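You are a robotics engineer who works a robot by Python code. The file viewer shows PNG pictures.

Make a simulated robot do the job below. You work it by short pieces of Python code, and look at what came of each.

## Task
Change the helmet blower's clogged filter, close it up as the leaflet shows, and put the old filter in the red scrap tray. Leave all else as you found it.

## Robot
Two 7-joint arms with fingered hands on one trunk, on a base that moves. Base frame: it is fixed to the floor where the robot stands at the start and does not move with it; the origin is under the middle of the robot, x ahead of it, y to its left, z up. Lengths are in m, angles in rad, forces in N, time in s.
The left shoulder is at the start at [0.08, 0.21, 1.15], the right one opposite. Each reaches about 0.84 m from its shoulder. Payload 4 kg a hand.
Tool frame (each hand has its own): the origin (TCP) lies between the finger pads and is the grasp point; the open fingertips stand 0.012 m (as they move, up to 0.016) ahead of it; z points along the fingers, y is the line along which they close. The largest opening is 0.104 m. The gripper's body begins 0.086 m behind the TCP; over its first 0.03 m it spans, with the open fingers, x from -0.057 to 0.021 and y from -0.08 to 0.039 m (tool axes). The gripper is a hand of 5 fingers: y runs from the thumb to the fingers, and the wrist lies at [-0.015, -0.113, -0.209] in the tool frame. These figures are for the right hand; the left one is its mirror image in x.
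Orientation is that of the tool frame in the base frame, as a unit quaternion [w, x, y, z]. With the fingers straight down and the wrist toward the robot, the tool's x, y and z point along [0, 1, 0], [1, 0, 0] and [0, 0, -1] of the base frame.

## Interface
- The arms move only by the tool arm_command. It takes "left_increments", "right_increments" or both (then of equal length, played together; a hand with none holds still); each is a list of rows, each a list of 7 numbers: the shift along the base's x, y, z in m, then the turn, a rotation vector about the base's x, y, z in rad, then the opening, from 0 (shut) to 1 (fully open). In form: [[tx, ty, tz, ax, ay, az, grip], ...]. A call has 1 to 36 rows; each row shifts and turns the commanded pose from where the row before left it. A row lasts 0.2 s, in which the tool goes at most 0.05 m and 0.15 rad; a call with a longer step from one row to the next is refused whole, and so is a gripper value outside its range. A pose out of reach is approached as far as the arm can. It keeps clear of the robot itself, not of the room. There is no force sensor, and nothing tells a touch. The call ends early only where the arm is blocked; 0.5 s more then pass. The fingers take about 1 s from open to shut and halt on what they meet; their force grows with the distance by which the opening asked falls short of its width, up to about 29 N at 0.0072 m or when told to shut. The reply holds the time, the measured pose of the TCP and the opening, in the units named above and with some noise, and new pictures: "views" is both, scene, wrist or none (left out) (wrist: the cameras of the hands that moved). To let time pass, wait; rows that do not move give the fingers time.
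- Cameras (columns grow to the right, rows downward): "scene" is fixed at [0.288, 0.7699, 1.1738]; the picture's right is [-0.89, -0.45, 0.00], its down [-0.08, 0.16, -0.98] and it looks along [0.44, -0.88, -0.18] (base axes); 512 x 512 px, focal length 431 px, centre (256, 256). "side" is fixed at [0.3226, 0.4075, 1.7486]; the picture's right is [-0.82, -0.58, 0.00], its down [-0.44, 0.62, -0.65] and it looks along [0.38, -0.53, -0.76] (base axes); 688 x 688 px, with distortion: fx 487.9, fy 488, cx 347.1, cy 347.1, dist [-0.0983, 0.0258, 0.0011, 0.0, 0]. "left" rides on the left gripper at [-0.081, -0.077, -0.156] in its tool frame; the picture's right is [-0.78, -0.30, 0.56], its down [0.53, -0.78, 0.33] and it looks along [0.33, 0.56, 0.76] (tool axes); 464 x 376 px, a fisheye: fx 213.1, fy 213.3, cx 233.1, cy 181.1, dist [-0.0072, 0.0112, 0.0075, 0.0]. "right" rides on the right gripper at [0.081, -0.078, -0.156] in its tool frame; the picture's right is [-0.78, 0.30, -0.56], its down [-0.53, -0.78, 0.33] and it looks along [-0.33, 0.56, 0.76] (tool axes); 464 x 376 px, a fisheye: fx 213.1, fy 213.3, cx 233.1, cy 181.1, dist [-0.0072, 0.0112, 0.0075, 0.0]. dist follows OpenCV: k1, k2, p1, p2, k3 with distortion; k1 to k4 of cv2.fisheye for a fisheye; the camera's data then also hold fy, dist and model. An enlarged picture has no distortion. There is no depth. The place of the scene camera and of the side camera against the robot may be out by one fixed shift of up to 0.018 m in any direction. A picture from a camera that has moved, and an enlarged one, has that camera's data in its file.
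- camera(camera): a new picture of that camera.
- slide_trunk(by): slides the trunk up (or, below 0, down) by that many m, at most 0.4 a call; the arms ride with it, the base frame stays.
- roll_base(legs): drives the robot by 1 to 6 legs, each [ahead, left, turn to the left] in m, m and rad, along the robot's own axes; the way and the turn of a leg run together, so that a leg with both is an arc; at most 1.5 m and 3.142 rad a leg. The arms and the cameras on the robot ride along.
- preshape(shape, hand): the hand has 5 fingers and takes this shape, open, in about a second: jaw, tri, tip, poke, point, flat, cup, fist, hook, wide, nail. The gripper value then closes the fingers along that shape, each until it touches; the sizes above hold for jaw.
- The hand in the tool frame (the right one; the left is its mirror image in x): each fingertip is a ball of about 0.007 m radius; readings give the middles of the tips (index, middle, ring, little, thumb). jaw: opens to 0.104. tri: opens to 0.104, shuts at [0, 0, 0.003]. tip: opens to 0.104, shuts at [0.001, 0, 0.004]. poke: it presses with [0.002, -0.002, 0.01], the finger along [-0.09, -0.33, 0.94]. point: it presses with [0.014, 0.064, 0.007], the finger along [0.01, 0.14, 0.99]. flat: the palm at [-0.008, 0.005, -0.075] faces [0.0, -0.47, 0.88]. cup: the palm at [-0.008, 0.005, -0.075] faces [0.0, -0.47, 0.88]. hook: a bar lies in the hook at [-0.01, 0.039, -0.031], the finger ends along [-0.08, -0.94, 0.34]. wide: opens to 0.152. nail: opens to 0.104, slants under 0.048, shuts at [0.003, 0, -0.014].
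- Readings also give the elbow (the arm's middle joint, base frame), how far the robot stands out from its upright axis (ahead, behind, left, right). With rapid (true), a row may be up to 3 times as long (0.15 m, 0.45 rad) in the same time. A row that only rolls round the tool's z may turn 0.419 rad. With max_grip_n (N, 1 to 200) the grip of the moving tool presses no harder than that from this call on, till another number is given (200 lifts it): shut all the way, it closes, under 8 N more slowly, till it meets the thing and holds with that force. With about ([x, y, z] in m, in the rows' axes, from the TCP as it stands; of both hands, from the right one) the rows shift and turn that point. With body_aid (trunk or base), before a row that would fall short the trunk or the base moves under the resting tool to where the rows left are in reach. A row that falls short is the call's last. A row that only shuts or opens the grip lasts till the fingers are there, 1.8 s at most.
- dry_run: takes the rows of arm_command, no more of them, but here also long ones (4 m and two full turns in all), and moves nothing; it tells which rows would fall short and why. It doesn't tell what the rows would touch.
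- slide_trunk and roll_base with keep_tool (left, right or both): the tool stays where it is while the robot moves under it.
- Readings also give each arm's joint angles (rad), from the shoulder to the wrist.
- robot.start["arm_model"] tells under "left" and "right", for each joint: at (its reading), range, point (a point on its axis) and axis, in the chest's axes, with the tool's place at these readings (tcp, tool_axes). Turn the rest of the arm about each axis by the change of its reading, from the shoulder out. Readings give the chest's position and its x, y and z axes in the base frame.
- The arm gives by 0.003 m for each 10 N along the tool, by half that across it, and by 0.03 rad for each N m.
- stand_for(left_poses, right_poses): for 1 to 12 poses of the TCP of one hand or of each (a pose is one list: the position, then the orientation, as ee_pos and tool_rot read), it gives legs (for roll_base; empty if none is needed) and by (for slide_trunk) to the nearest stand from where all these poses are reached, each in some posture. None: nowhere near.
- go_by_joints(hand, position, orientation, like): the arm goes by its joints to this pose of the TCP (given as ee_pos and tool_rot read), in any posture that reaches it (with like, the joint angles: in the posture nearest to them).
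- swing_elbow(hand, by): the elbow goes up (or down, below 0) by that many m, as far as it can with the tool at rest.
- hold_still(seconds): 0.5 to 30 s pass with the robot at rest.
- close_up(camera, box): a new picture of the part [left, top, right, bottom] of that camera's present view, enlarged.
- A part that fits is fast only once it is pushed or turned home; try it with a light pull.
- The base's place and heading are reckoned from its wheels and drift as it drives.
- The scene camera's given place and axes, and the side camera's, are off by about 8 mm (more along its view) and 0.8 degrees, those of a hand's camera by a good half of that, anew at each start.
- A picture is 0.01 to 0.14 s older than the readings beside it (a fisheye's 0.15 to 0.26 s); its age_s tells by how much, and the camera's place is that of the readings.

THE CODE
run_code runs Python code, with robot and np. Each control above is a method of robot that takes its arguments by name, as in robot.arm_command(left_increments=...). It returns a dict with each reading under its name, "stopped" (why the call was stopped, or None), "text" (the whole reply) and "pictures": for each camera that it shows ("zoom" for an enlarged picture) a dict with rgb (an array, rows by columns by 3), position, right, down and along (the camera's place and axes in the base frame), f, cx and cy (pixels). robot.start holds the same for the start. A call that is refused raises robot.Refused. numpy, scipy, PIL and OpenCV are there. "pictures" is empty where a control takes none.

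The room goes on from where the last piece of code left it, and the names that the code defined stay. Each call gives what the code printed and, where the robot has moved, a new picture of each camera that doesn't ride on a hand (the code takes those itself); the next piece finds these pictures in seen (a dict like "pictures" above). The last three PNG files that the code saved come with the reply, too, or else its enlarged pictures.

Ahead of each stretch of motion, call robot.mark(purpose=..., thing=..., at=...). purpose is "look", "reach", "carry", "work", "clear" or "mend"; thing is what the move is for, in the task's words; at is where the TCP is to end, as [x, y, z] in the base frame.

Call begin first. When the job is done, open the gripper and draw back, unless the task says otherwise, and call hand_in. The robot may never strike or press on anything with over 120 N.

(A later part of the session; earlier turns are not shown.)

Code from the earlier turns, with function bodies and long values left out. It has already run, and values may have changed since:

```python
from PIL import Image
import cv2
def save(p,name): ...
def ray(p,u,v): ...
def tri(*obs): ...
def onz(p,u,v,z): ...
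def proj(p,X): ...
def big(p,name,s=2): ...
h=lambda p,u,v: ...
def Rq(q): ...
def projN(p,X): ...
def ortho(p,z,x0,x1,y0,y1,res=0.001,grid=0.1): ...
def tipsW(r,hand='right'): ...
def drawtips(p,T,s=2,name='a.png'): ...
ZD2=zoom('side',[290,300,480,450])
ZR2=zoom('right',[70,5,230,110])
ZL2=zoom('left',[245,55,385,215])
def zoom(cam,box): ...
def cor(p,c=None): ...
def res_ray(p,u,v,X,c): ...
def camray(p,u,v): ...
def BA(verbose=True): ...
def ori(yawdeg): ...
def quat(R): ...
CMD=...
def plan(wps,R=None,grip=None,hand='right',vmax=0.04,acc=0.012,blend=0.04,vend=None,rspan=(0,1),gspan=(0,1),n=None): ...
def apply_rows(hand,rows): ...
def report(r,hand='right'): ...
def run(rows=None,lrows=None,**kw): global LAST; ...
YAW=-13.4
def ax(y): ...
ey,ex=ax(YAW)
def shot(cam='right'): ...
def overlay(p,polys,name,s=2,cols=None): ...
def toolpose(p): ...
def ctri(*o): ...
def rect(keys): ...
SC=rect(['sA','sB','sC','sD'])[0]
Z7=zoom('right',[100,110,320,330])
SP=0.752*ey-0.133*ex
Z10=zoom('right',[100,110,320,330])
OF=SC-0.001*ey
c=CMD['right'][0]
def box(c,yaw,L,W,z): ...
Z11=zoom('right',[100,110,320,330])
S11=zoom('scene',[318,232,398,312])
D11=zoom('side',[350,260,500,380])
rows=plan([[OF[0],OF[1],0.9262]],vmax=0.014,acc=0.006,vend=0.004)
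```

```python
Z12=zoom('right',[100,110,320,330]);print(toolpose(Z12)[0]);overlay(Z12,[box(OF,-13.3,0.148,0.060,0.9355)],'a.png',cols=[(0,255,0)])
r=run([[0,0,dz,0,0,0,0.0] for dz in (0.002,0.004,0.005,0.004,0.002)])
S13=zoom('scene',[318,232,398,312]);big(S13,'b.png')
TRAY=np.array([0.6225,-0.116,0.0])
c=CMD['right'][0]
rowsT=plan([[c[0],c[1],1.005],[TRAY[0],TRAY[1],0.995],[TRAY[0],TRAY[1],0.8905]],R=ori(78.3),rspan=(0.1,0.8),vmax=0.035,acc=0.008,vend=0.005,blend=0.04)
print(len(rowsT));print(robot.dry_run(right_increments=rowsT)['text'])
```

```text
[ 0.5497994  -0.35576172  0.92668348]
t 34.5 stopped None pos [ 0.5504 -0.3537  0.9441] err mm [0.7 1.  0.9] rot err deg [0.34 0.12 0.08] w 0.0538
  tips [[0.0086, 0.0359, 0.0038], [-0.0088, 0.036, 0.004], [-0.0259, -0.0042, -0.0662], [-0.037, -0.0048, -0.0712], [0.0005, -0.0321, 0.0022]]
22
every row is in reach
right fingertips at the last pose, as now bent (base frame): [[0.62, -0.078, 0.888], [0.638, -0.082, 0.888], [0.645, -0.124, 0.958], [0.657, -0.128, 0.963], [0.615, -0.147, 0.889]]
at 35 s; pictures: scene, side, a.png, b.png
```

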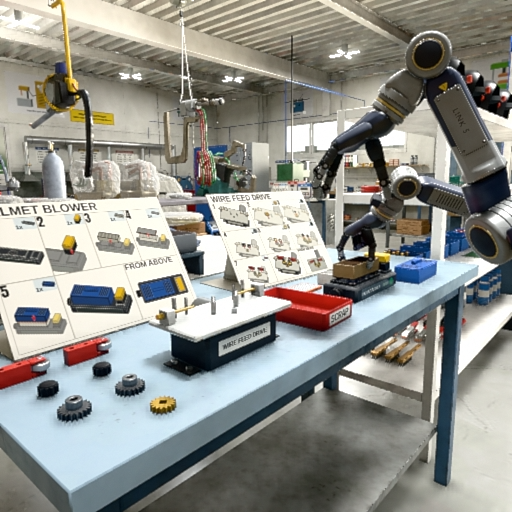

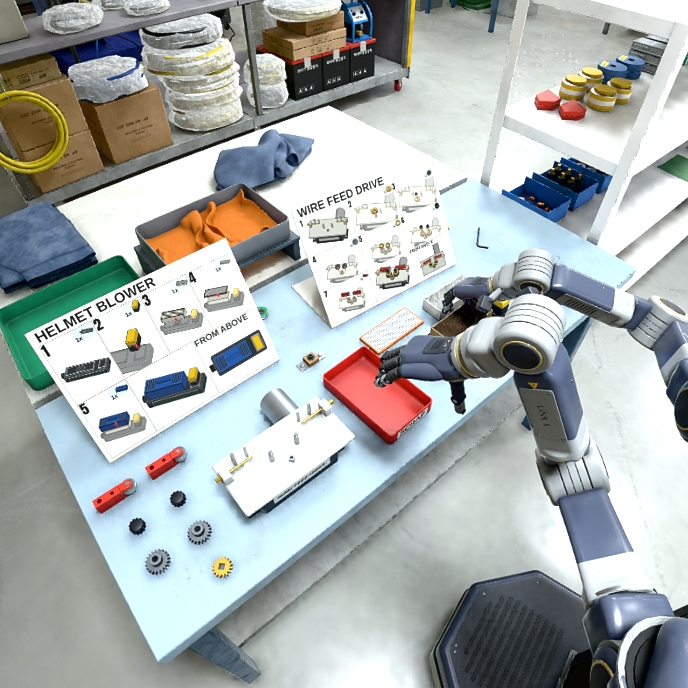

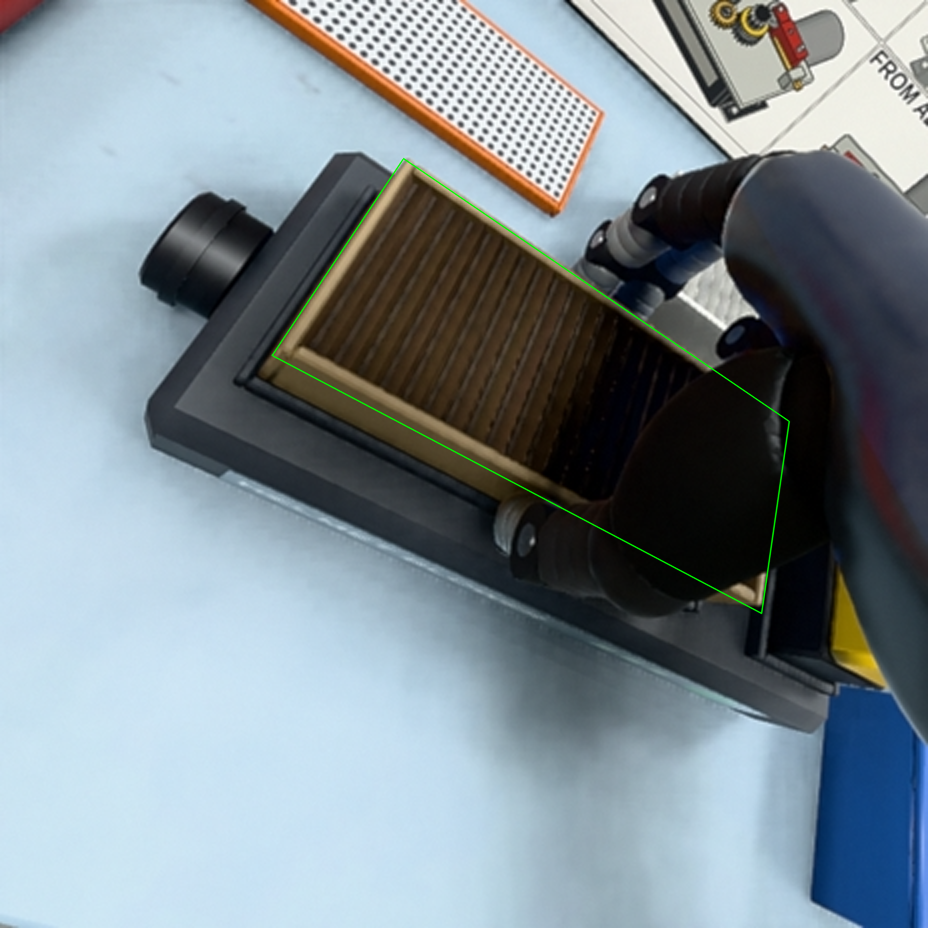

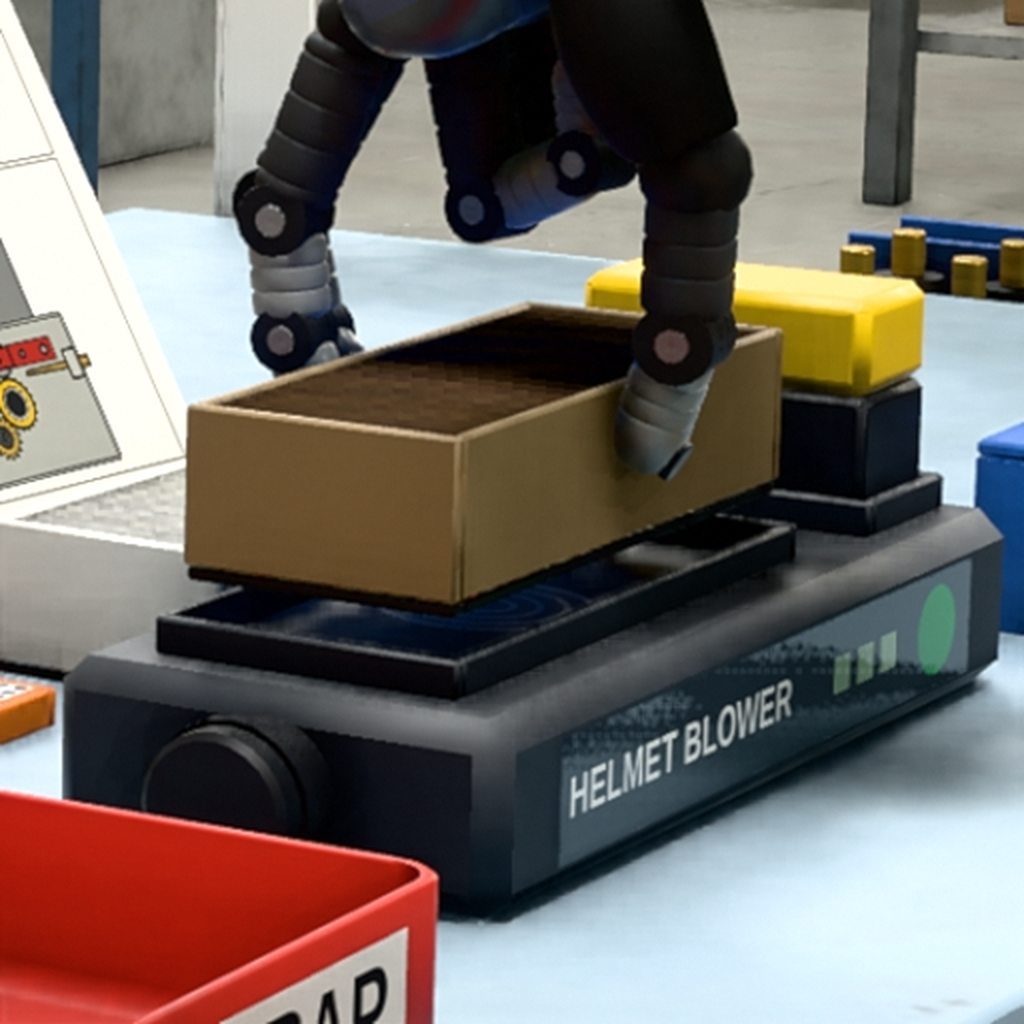

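```python
Z13=zoom('right',[100,110,320,330])
robot.mark(purpose='carry',thing='old filter',at=[float(TRAY[0]),float(TRAY[1]),0.8905])
r=run(rowsT)
```

```text
t 39.3 stopped None pos [ 0.6215 -0.1155  0.8928] err mm [-1.   0.5  2.3] rot err deg [ 0.23 -0.02 -0.12] w 0.0538
  tips [[0.008, 0.0361, 0.0042], [-0.0088, 0.036, 0.004], [-0.0259, -0.0042, -0.0662], [-0.037, -0.0048, -0.0712], [0.0011, -0.0334, 0.0028]]
at 39 s; pictures: scene, side, 090_zoom.png
```

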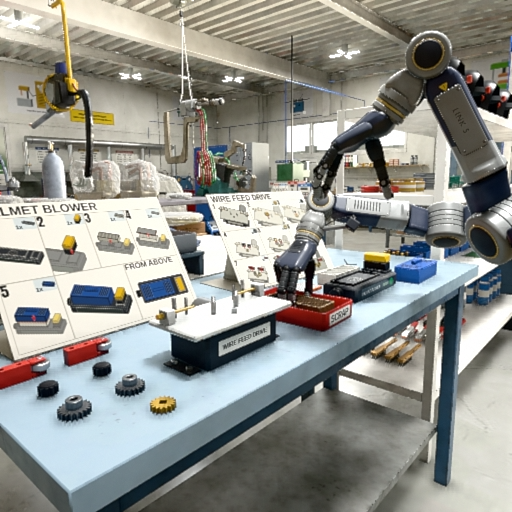

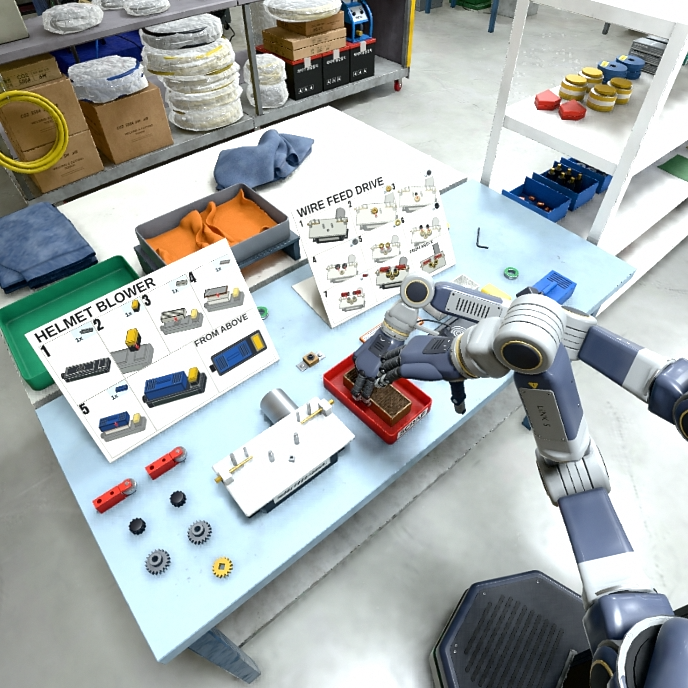

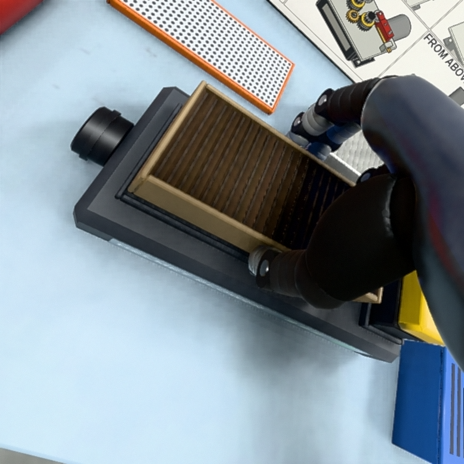

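```python
Z14=zoom('right',[60,80,340,360]);print(toolpose(Z14)[0]);big(Z14,'a.png')
S14=zoom('scene',[255,235,405,345]);big(S14,'b.png')
S14b=zoom('scene',[318,232,398,312])
D14=zoom('side',[405,255,525,375]);big(D14,'c.png')
L14=zoom('left',[364,55,464,165])
```

```text
[ 0.61952049 -0.11474772  0.89168546]
at 39 s; pictures: a.png, b.png, c.png
```

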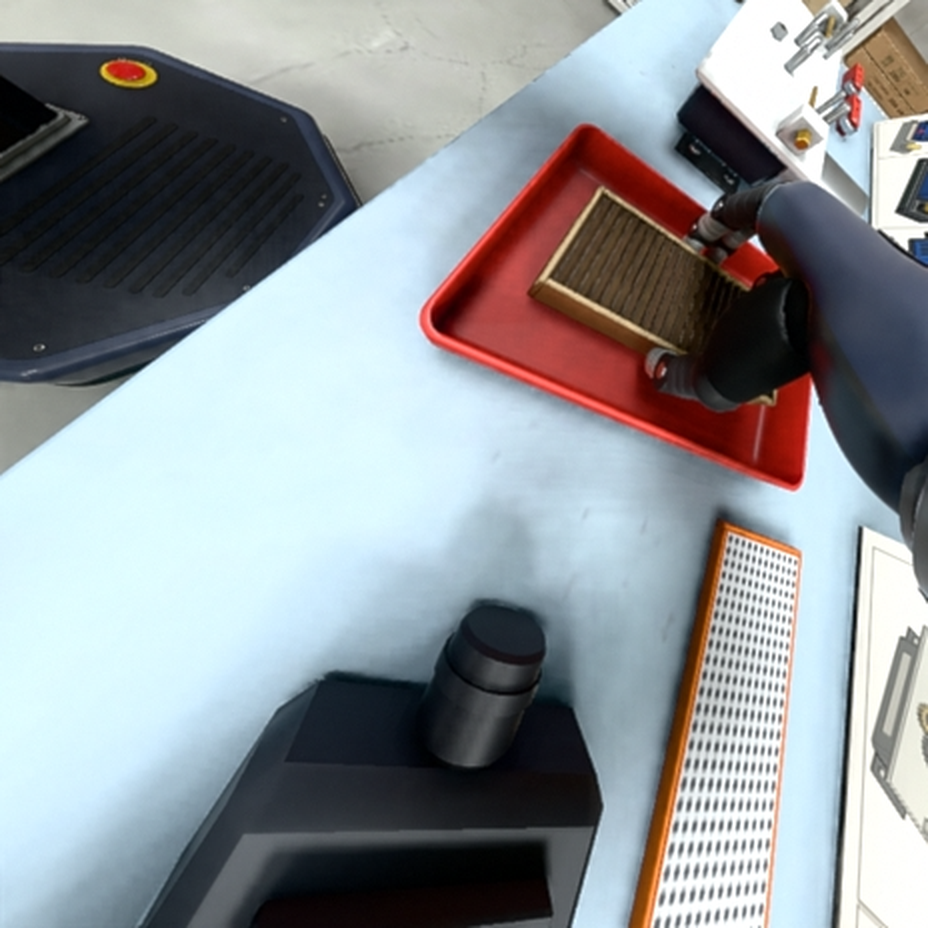

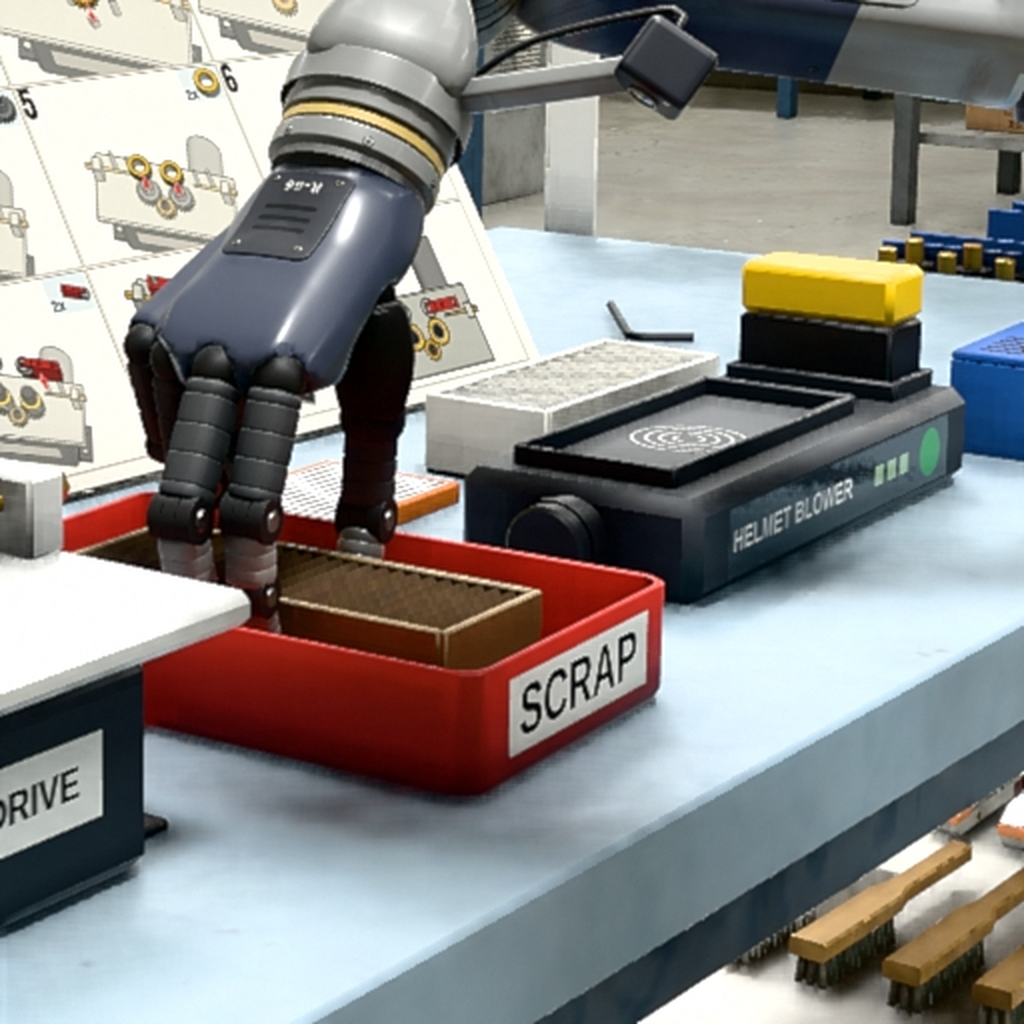

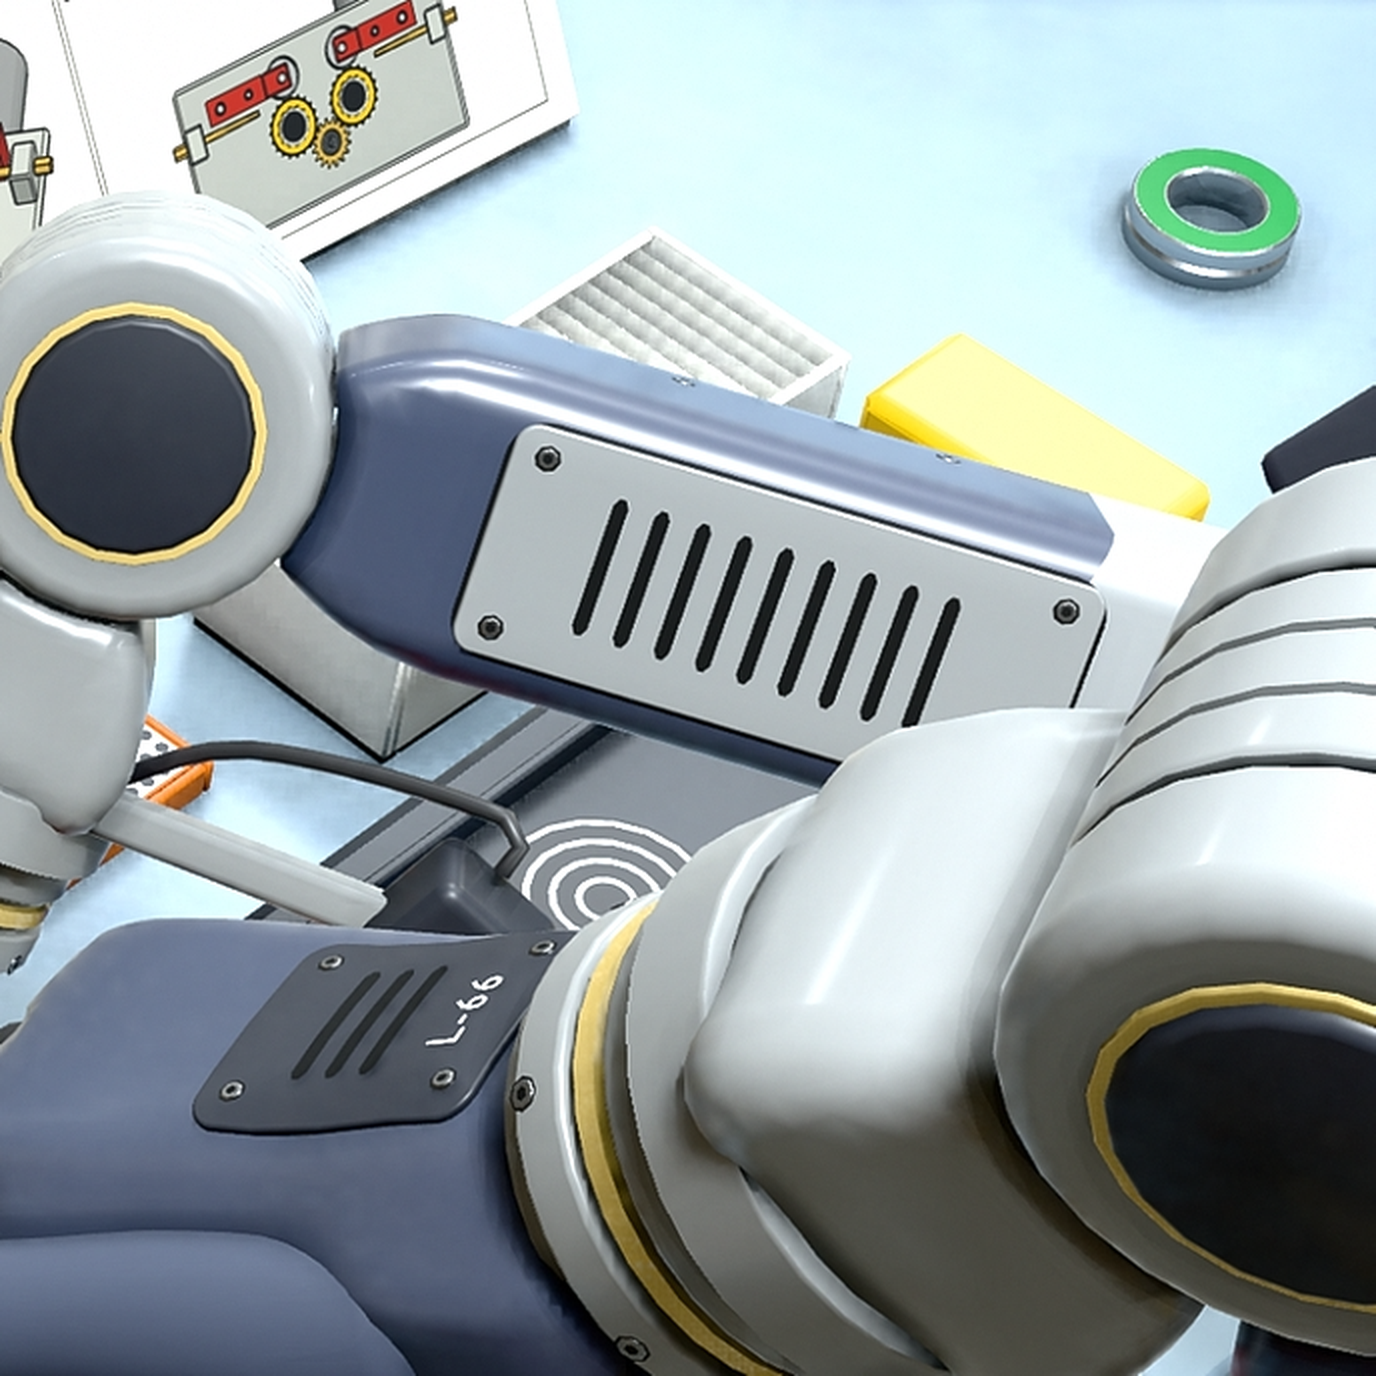

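```python
for p,u,v in ((Z12,361,152),(Z11,342,204),(Z7,350,171),(Z10,437,735)):
    X=onz(cor(p),u/2,v/2,0.893);print(X,X@ey,X@ex)
NF,NFY,_,_=rect(['fNL','fFL','fFR','fNR']);print(NF,NFY,NF@ey,NF@ex)
robot.mark(purpose='clear',thing='old filter',at=[float(TRAY[0]),float(TRAY[1]),0.98])
r=run([[0,0,-0.0015,0,0,0,0.0],[0,0,0,0,0,0,0.70]])
robot.mark(purpose='reach',thing='new filter',at=[float(NF[0]),float(NF[1]),0.887])
c=CMD['right'][0]
rows=plan([[c[0],c[1],0.985],[NF[0]+0.005,NF[1],1.0],[NF[0]+0.001,NF[1],0.925]],R=ori(NFY),rspan=(0.12,0.72),grip=0.70,vmax=0.045,acc=0.012,vend=0.007,blend=0.04)
print(len(rows))
r=run(rows)
```

```text
[ 0.6199 -0.2844  0.893 ] 0.6689328706557434 -0.13299693438672425
[ 0.6198 -0.2847  0.893 ] 0.6689051174389706 -0.1333119419405365
[ 0.6218 -0.2833  0.893 ] 0.6705262221304975 -0.131486559904055
[ 0.6251 -0.2703  0.893 ] 0.6707236597831646 -0.11807570540580214
[ 0.62941762 -0.47848452  0.89392903] -15.603444717070762 0.7231700659638187 -0.31959198030991287
t 41.0 stopped None pos [ 0.6219 -0.1153  0.892 ] err mm [-0.6  0.7  3. ] rot err deg [ 0.23 -0.02 -0.12] w 0.0737
  tips [[0.0087, 0.0426, 0.004], [-0.0087, 0.0425, 0.0045], [-0.0245, -0.0075, -0.0577], [-0.0367, -0.0076, -0.0635], [-0.0005, -0.045, 0.0026]]
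25
t 46.5 stopped None pos [ 0.6307 -0.4791  0.9256] err mm [ 0.3 -0.6  0.6] rot err deg [-0.14  0.18 -0.08] w 0.0737
  tips [[0.0087, 0.0426, 0.004], [-0.0087, 0.0425, 0.0045], [-0.0253, -0.0066, -0.0558], [-0.0367, -0.0097, -0.0617], [-0.0005, -0.045, 0.0026]]
at 46 s; pictures: scene, side
```

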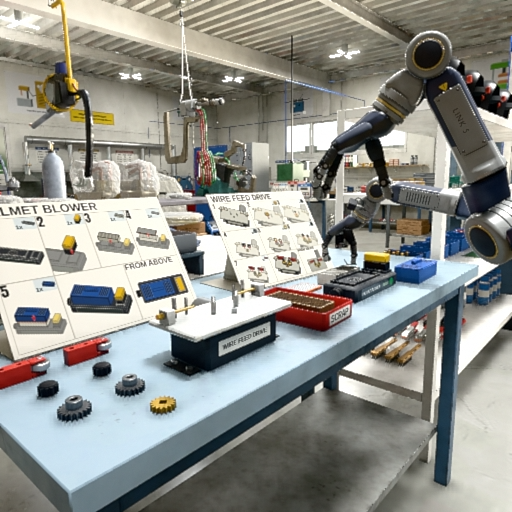

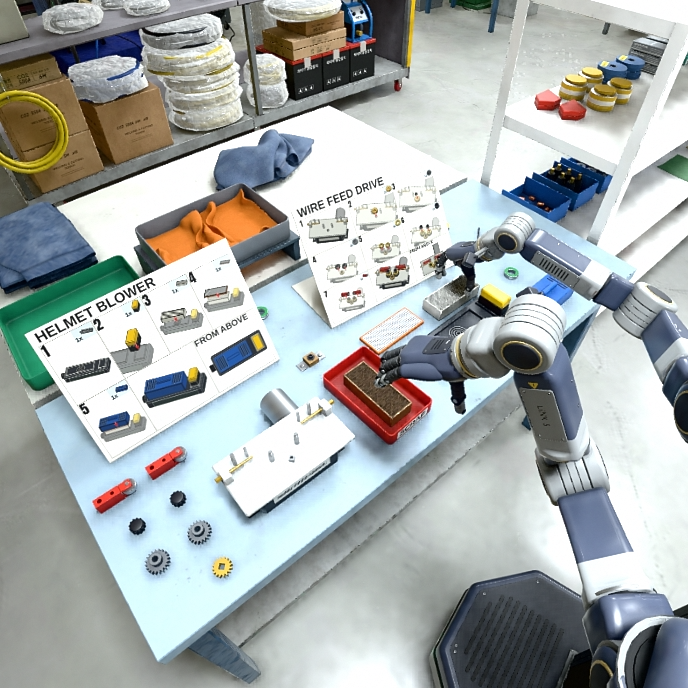

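```python
Z15=zoom('right',[100,110,320,330]);print(toolpose(Z15)[0]);overlay(Z15,[box(NF,NFY,0.147,0.059,0.8947)],'a.png',cols=[(255,0,0)])
S15=zoom('scene',[305,232,395,312]);big(S15,'b.png')
Z15b=zoom('right',[30,150,230,340]);big(Z15b,'c.png')
```

```text
[ 0.63222433 -0.47915745  0.92473023]
at 46 s; pictures: a.png, b.png, c.png
```

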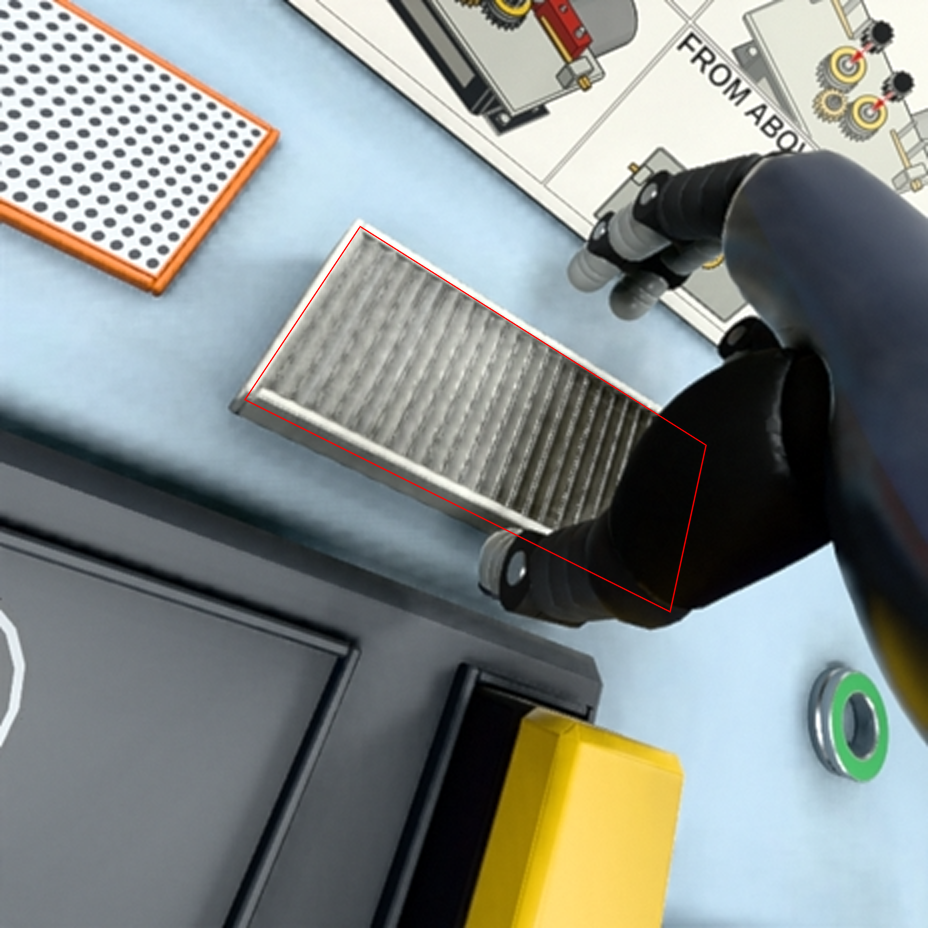

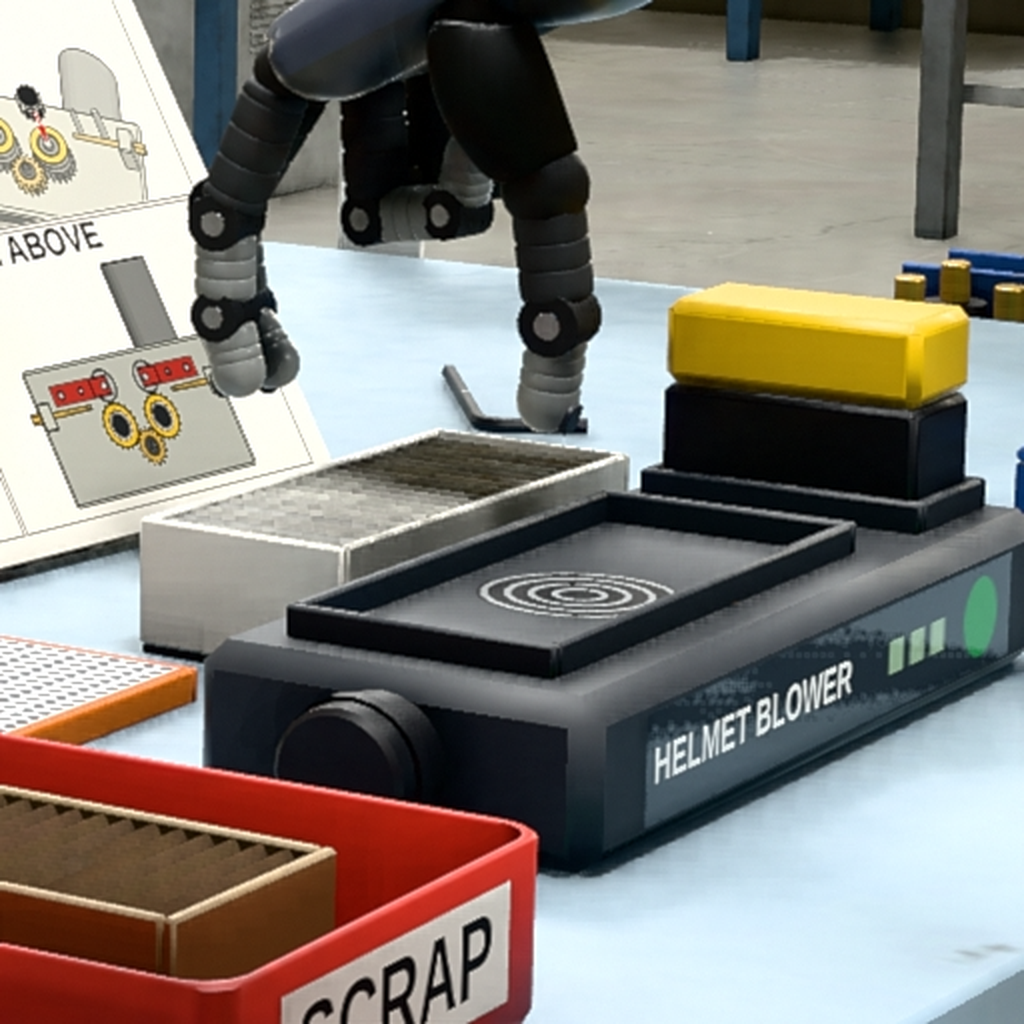

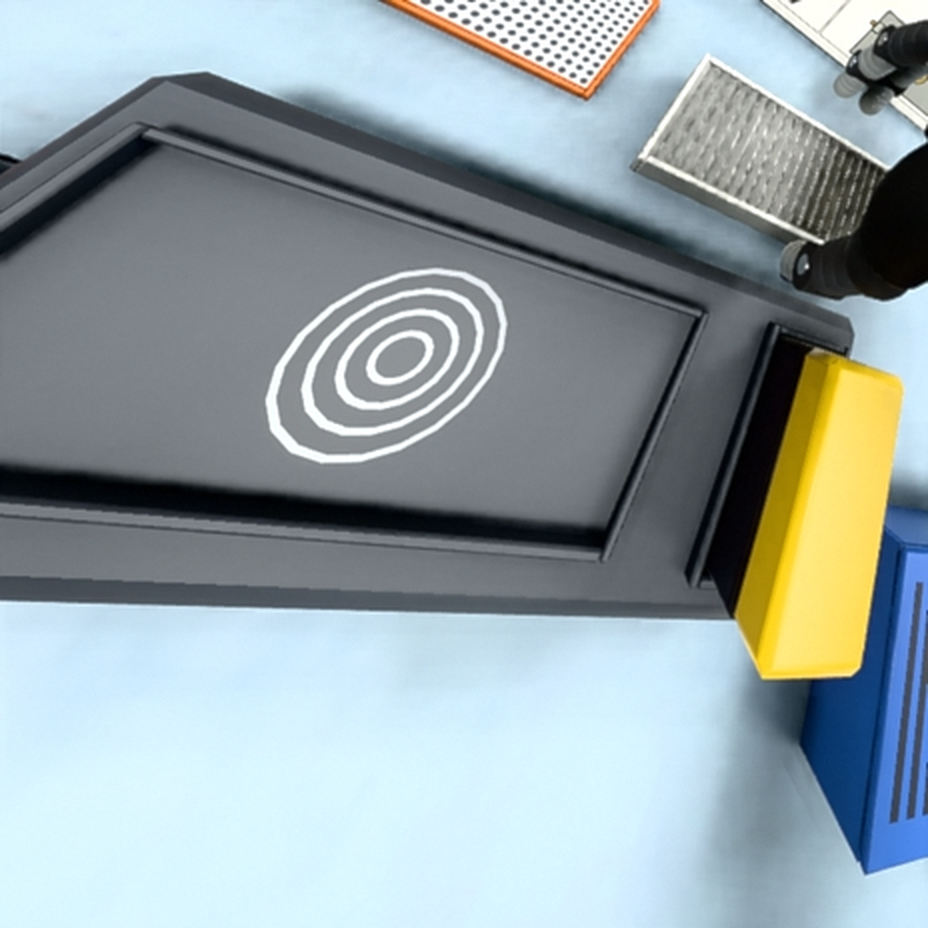

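```python
for p,pp in ((Z15,[(247,394),(359,220)]),(Z15b,[(640,158),(708,55)])):
    Q=np.array([onz(cor(p),u/2-.25,v/2-.25,0.8947) for u,v in pp]);print(Q@ey,Q@ex)
for nm,pp,z in (('outer',[(141,122),(709,311),(606,562)],0.9075),('inner',[(147,135),(697,317),(600,549)],0.9075),('ring',[(399,358)],0.9003)):
    Q=np.array([onz(cor(Z15b),u/2-.25,v/2-.25,z) for u,v in pp]);print(nm,(Q@ey).round(4),(Q@ex).round(4))
print(SC@ey,SC@ex, ctri(h(Z15b,399,358),h(S15,578,594)),ctri(h(Z15b,141,122),h(S15,288,605)),ctri(h(Z15b,709,311),h(S15,611,491)),ctri(h(Z15b,606,562),h(S15,855,523)))
tg=NF+0.0018*ey
rows=plan([[tg[0],tg[1],0.8858]],grip=0.66,gspan=(0,0.3),vmax=0.012,acc=0.005,vend=0.004)
r=run(rows)
r=run([[0,0,0,0,0,0,0.0]],max_grip_n=16)
```

```text
[0.69796031 0.75717659] [-0.24491681 -0.24622929]
[0.69833083 0.75695886] [-0.24431454 -0.24617836]
outer [0.6549 0.6552 0.5893] [-0.1417 -0.294  -0.2941]
inner [0.6528 0.6522 0.5917] [-0.1446 -0.2905 -0.2909]
ring [0.6216] [-0.2175]
0.6179178000681971 -0.21762765304219533 (array([ 0.5527, -0.3557,  0.8985]), [0.0013, 0.0013]) (array([ 0.6031, -0.2893,  0.9062]), [0.0013, 0.0013]) (array([ 0.5663, -0.4393,  0.9055]), [0.0029, 0.0029]) (array([ 0.5021, -0.4238,  0.9054]), [0.0019, 0.0019])
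t 48.1 stopped None pos [ 0.6316 -0.4786  0.8862] err mm [0.4 0.3 0.4] rot err deg [-0.14  0.18  0.08] w 0.0699
  tips [[0.0084, 0.041, 0.0033], [-0.0092, 0.0419, 0.004], [-0.0254, -0.0071, -0.0553], [-0.0367, -0.0097, -0.0617], [-0.0002, -0.0424, 0.0027]]
t 49.6 stopped None pos [ 0.6315 -0.4788  0.8859] err mm [0.3 0.1 0.1] rot err deg [-0.14  0.18 -0.08] w 0.0533
  tips [[0.0096, 0.0331, 0.0035], [-0.0076, 0.033, 0.004], [-0.0239, -0.0069, -0.0613], [-0.0356, -0.0067, -0.067], [0.0001, -0.0359, 0.0028]]
at 50 s; pictures: scene, side
```

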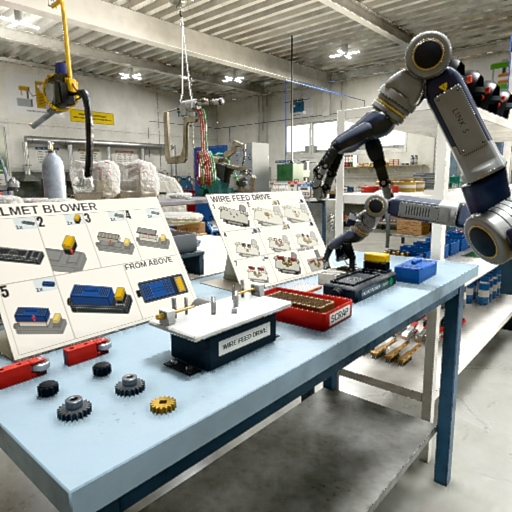

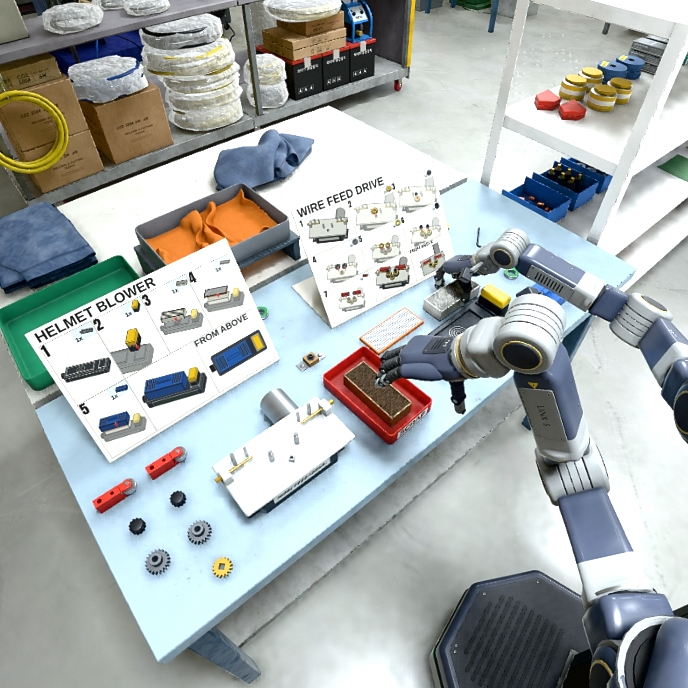

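```python
Z16=zoom('right',[100,110,320,330]);print(toolpose(Z16)[0]);big(Z16,'a.png')
Image.fromarray(((Z16['rgb'].astype(float)+Z13['rgb'])/2).astype(np.uint8)).resize((928,928),Image.LANCZOS).save('b.png')
S16=zoom('scene',[305,232,395,312]);big(S16,'c.png')
```

```text
[ 0.63137915 -0.47882004  0.88472512]
at 50 s; pictures: a.png, b.png, c.png
```

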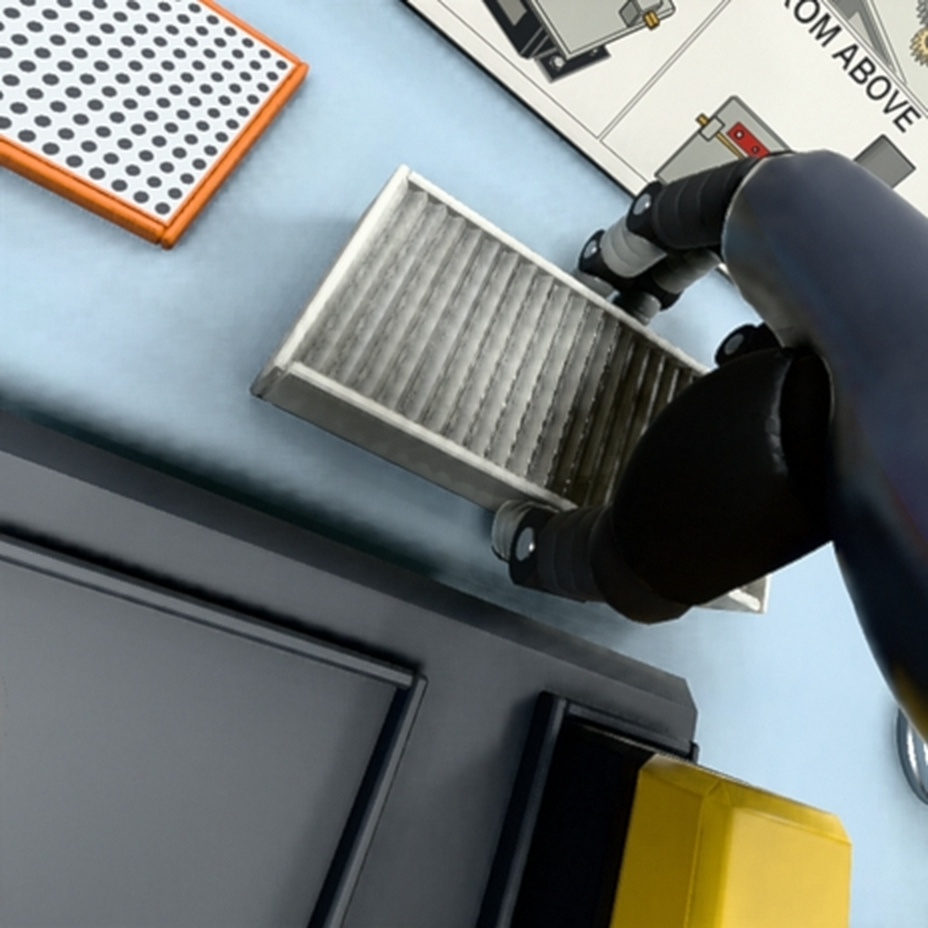

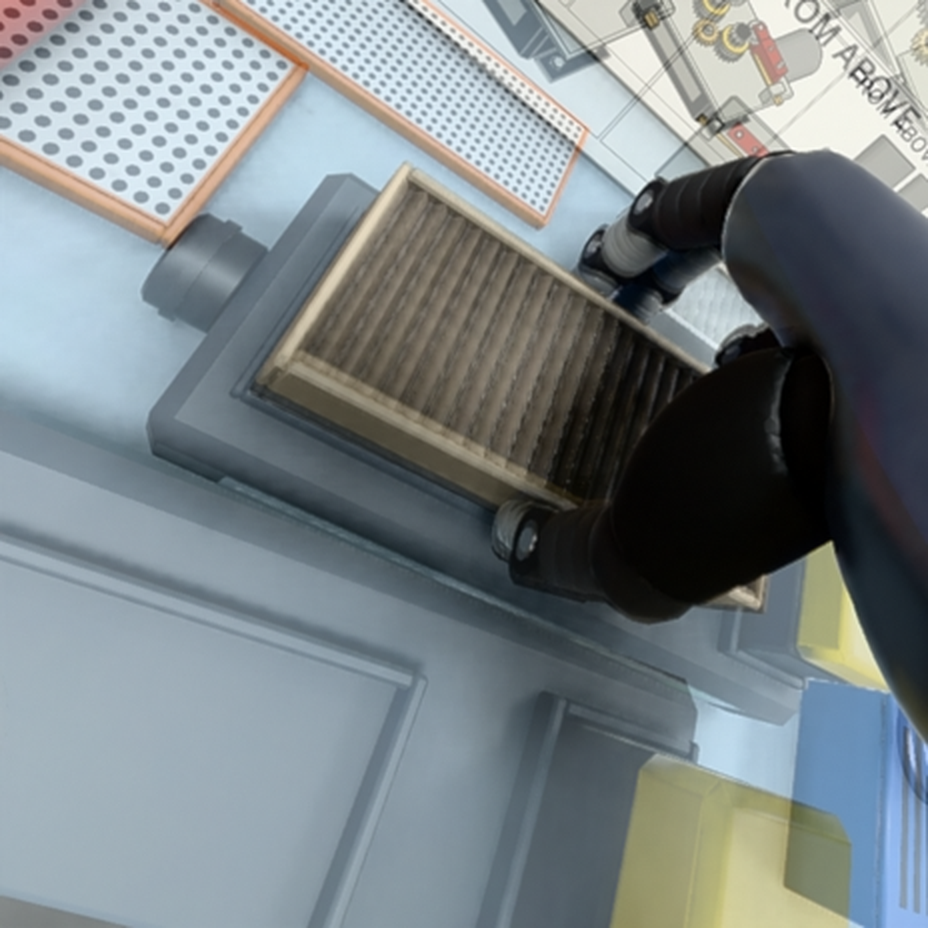

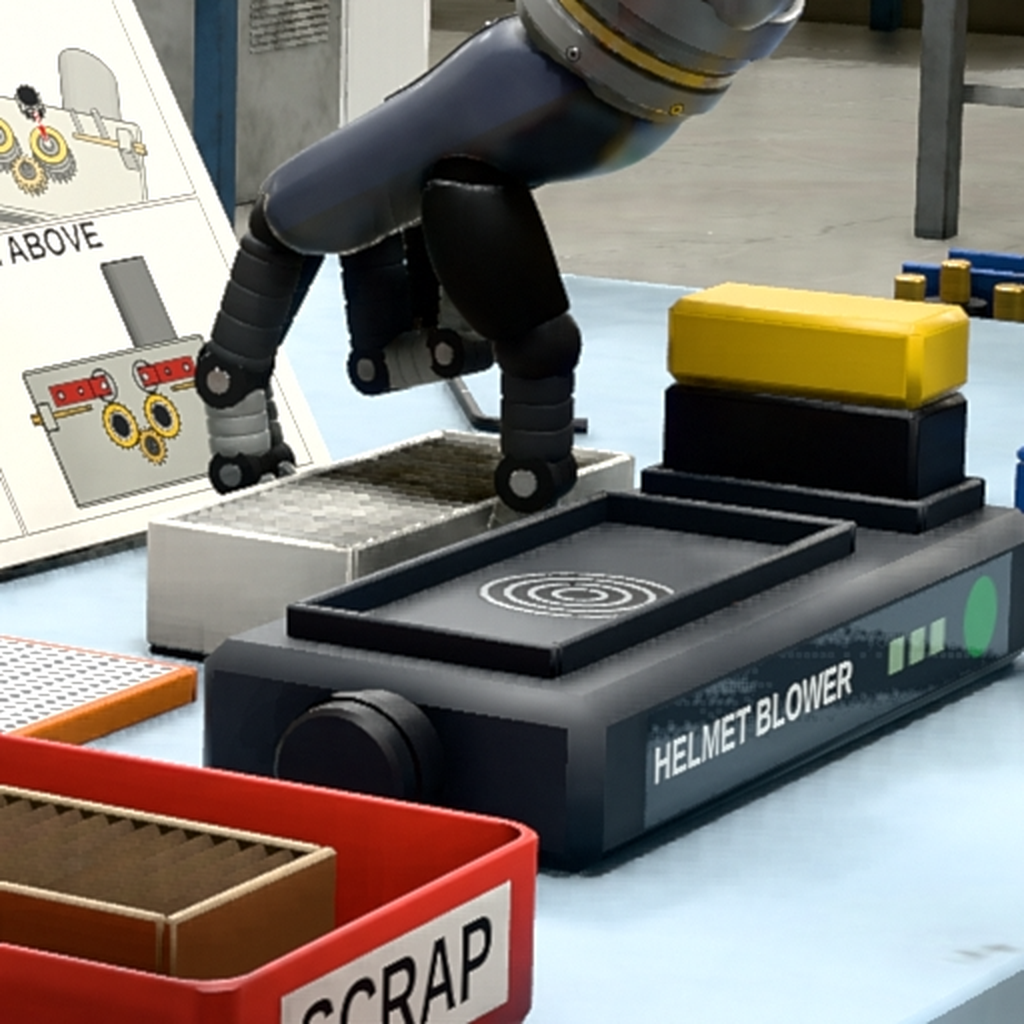

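```python
def intool(p,u,v,zt):
    o,d=ray(cor(p),u,v);t,R=toolpose(p);o=R.inv().apply(o-t);d=R.inv().apply(d)
    return o+d*(zt-o[2])/d[2]
for p,pp,zt in ((Z12,[(408,160),(277,353),(760,602)],-0.0085),(Z16,[(403,164),(274,364),(766,611)],-0.0095)):
    print(np.array([intool(p,u/2-.25,v/2-.25,zt) for u,v in pp]).round(4).tolist())
tg=OF+0.003*ey
robot.mark(purpose='carry',thing='new filter',at=[float(tg[0]),float(tg[1]),0.926])
c=CMD['right'][0]
rows=plan([[c[0],c[1],1.0],[tg[0],tg[1],1.0],[tg[0],tg[1],0.941]],R=ori(YAW),rspan=(0.3,0.8),vmax=0.035,acc=0.008,vend=0.004,blend=0.03)
print(len(rows))
r=run(rows)
```

```text
[[0.0738, 0.03, -0.0085], [0.0744, -0.0296, -0.0085], [-0.0724, -0.0276, -0.0085]]
[[0.0743, 0.0274, -0.0095], [0.0737, -0.0322, -0.0095], [-0.0742, -0.0294, -0.0095]]
15
t 53.0 stopped None pos [ 0.5533 -0.3539  0.9425] err mm [0.7 1.5 1.5] rot err deg [ 0.07 -0.09 -0.16] w 0.0528
  tips [[0.0096, 0.0331, 0.0035], [-0.0076, 0.033, 0.004], [-0.0249, -0.0061, -0.0658], [-0.0369, -0.0047, -0.0699], [0.0011, -0.0357, 0.0031]]
at 53 s; pictures: scene, side
```

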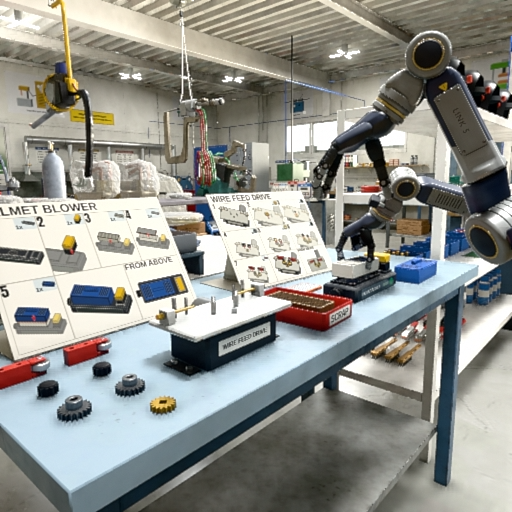

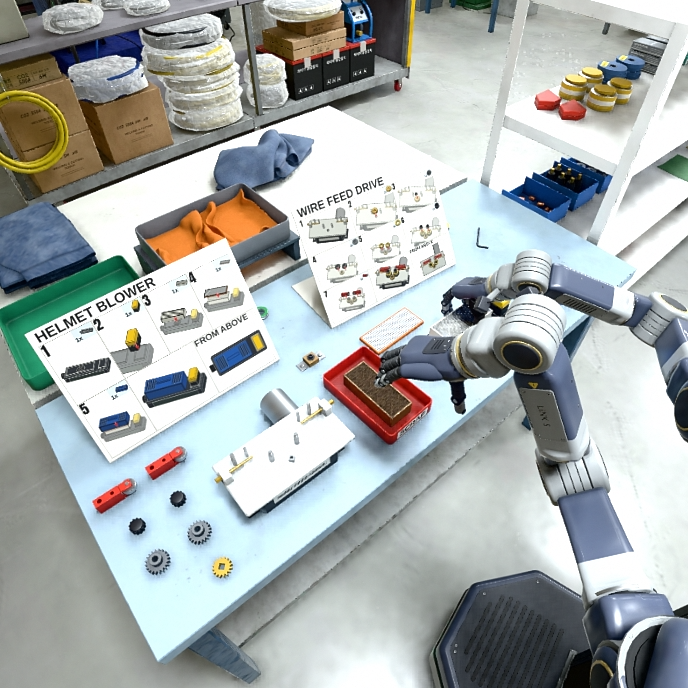

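```python
Z17=zoom('right',[100,110,320,330]);print(toolpose(Z17)[0],toolpose(Z13)[0])
S17=zoom('scene',[318,232,398,312]);big(S17,'b.png')
def anag(a,b,name,s=2):
    ga=cv2.cvtColor(a['rgb'],cv2.COLOR_RGB2GRAY);gb=cv2.cvtColor(b['rgb'],cv2.COLOR_RGB2GRAY)
    im=np.stack([ga,gb,gb],-1);Image.fromarray(im).resize((im.shape[1]*s,im.shape[0]*s),Image.LANCZOS).save(name)
anag(Z13,Z17,'a.png')
Z17b=zoom('right',[150,130,240,220]);big(Z17b,'c.png')
```

```text
[ 0.55368941 -0.353677    0.94182063] [ 0.54967454 -0.35328098  0.94440737]
at 53 s; pictures: b.png, a.png, c.png
```

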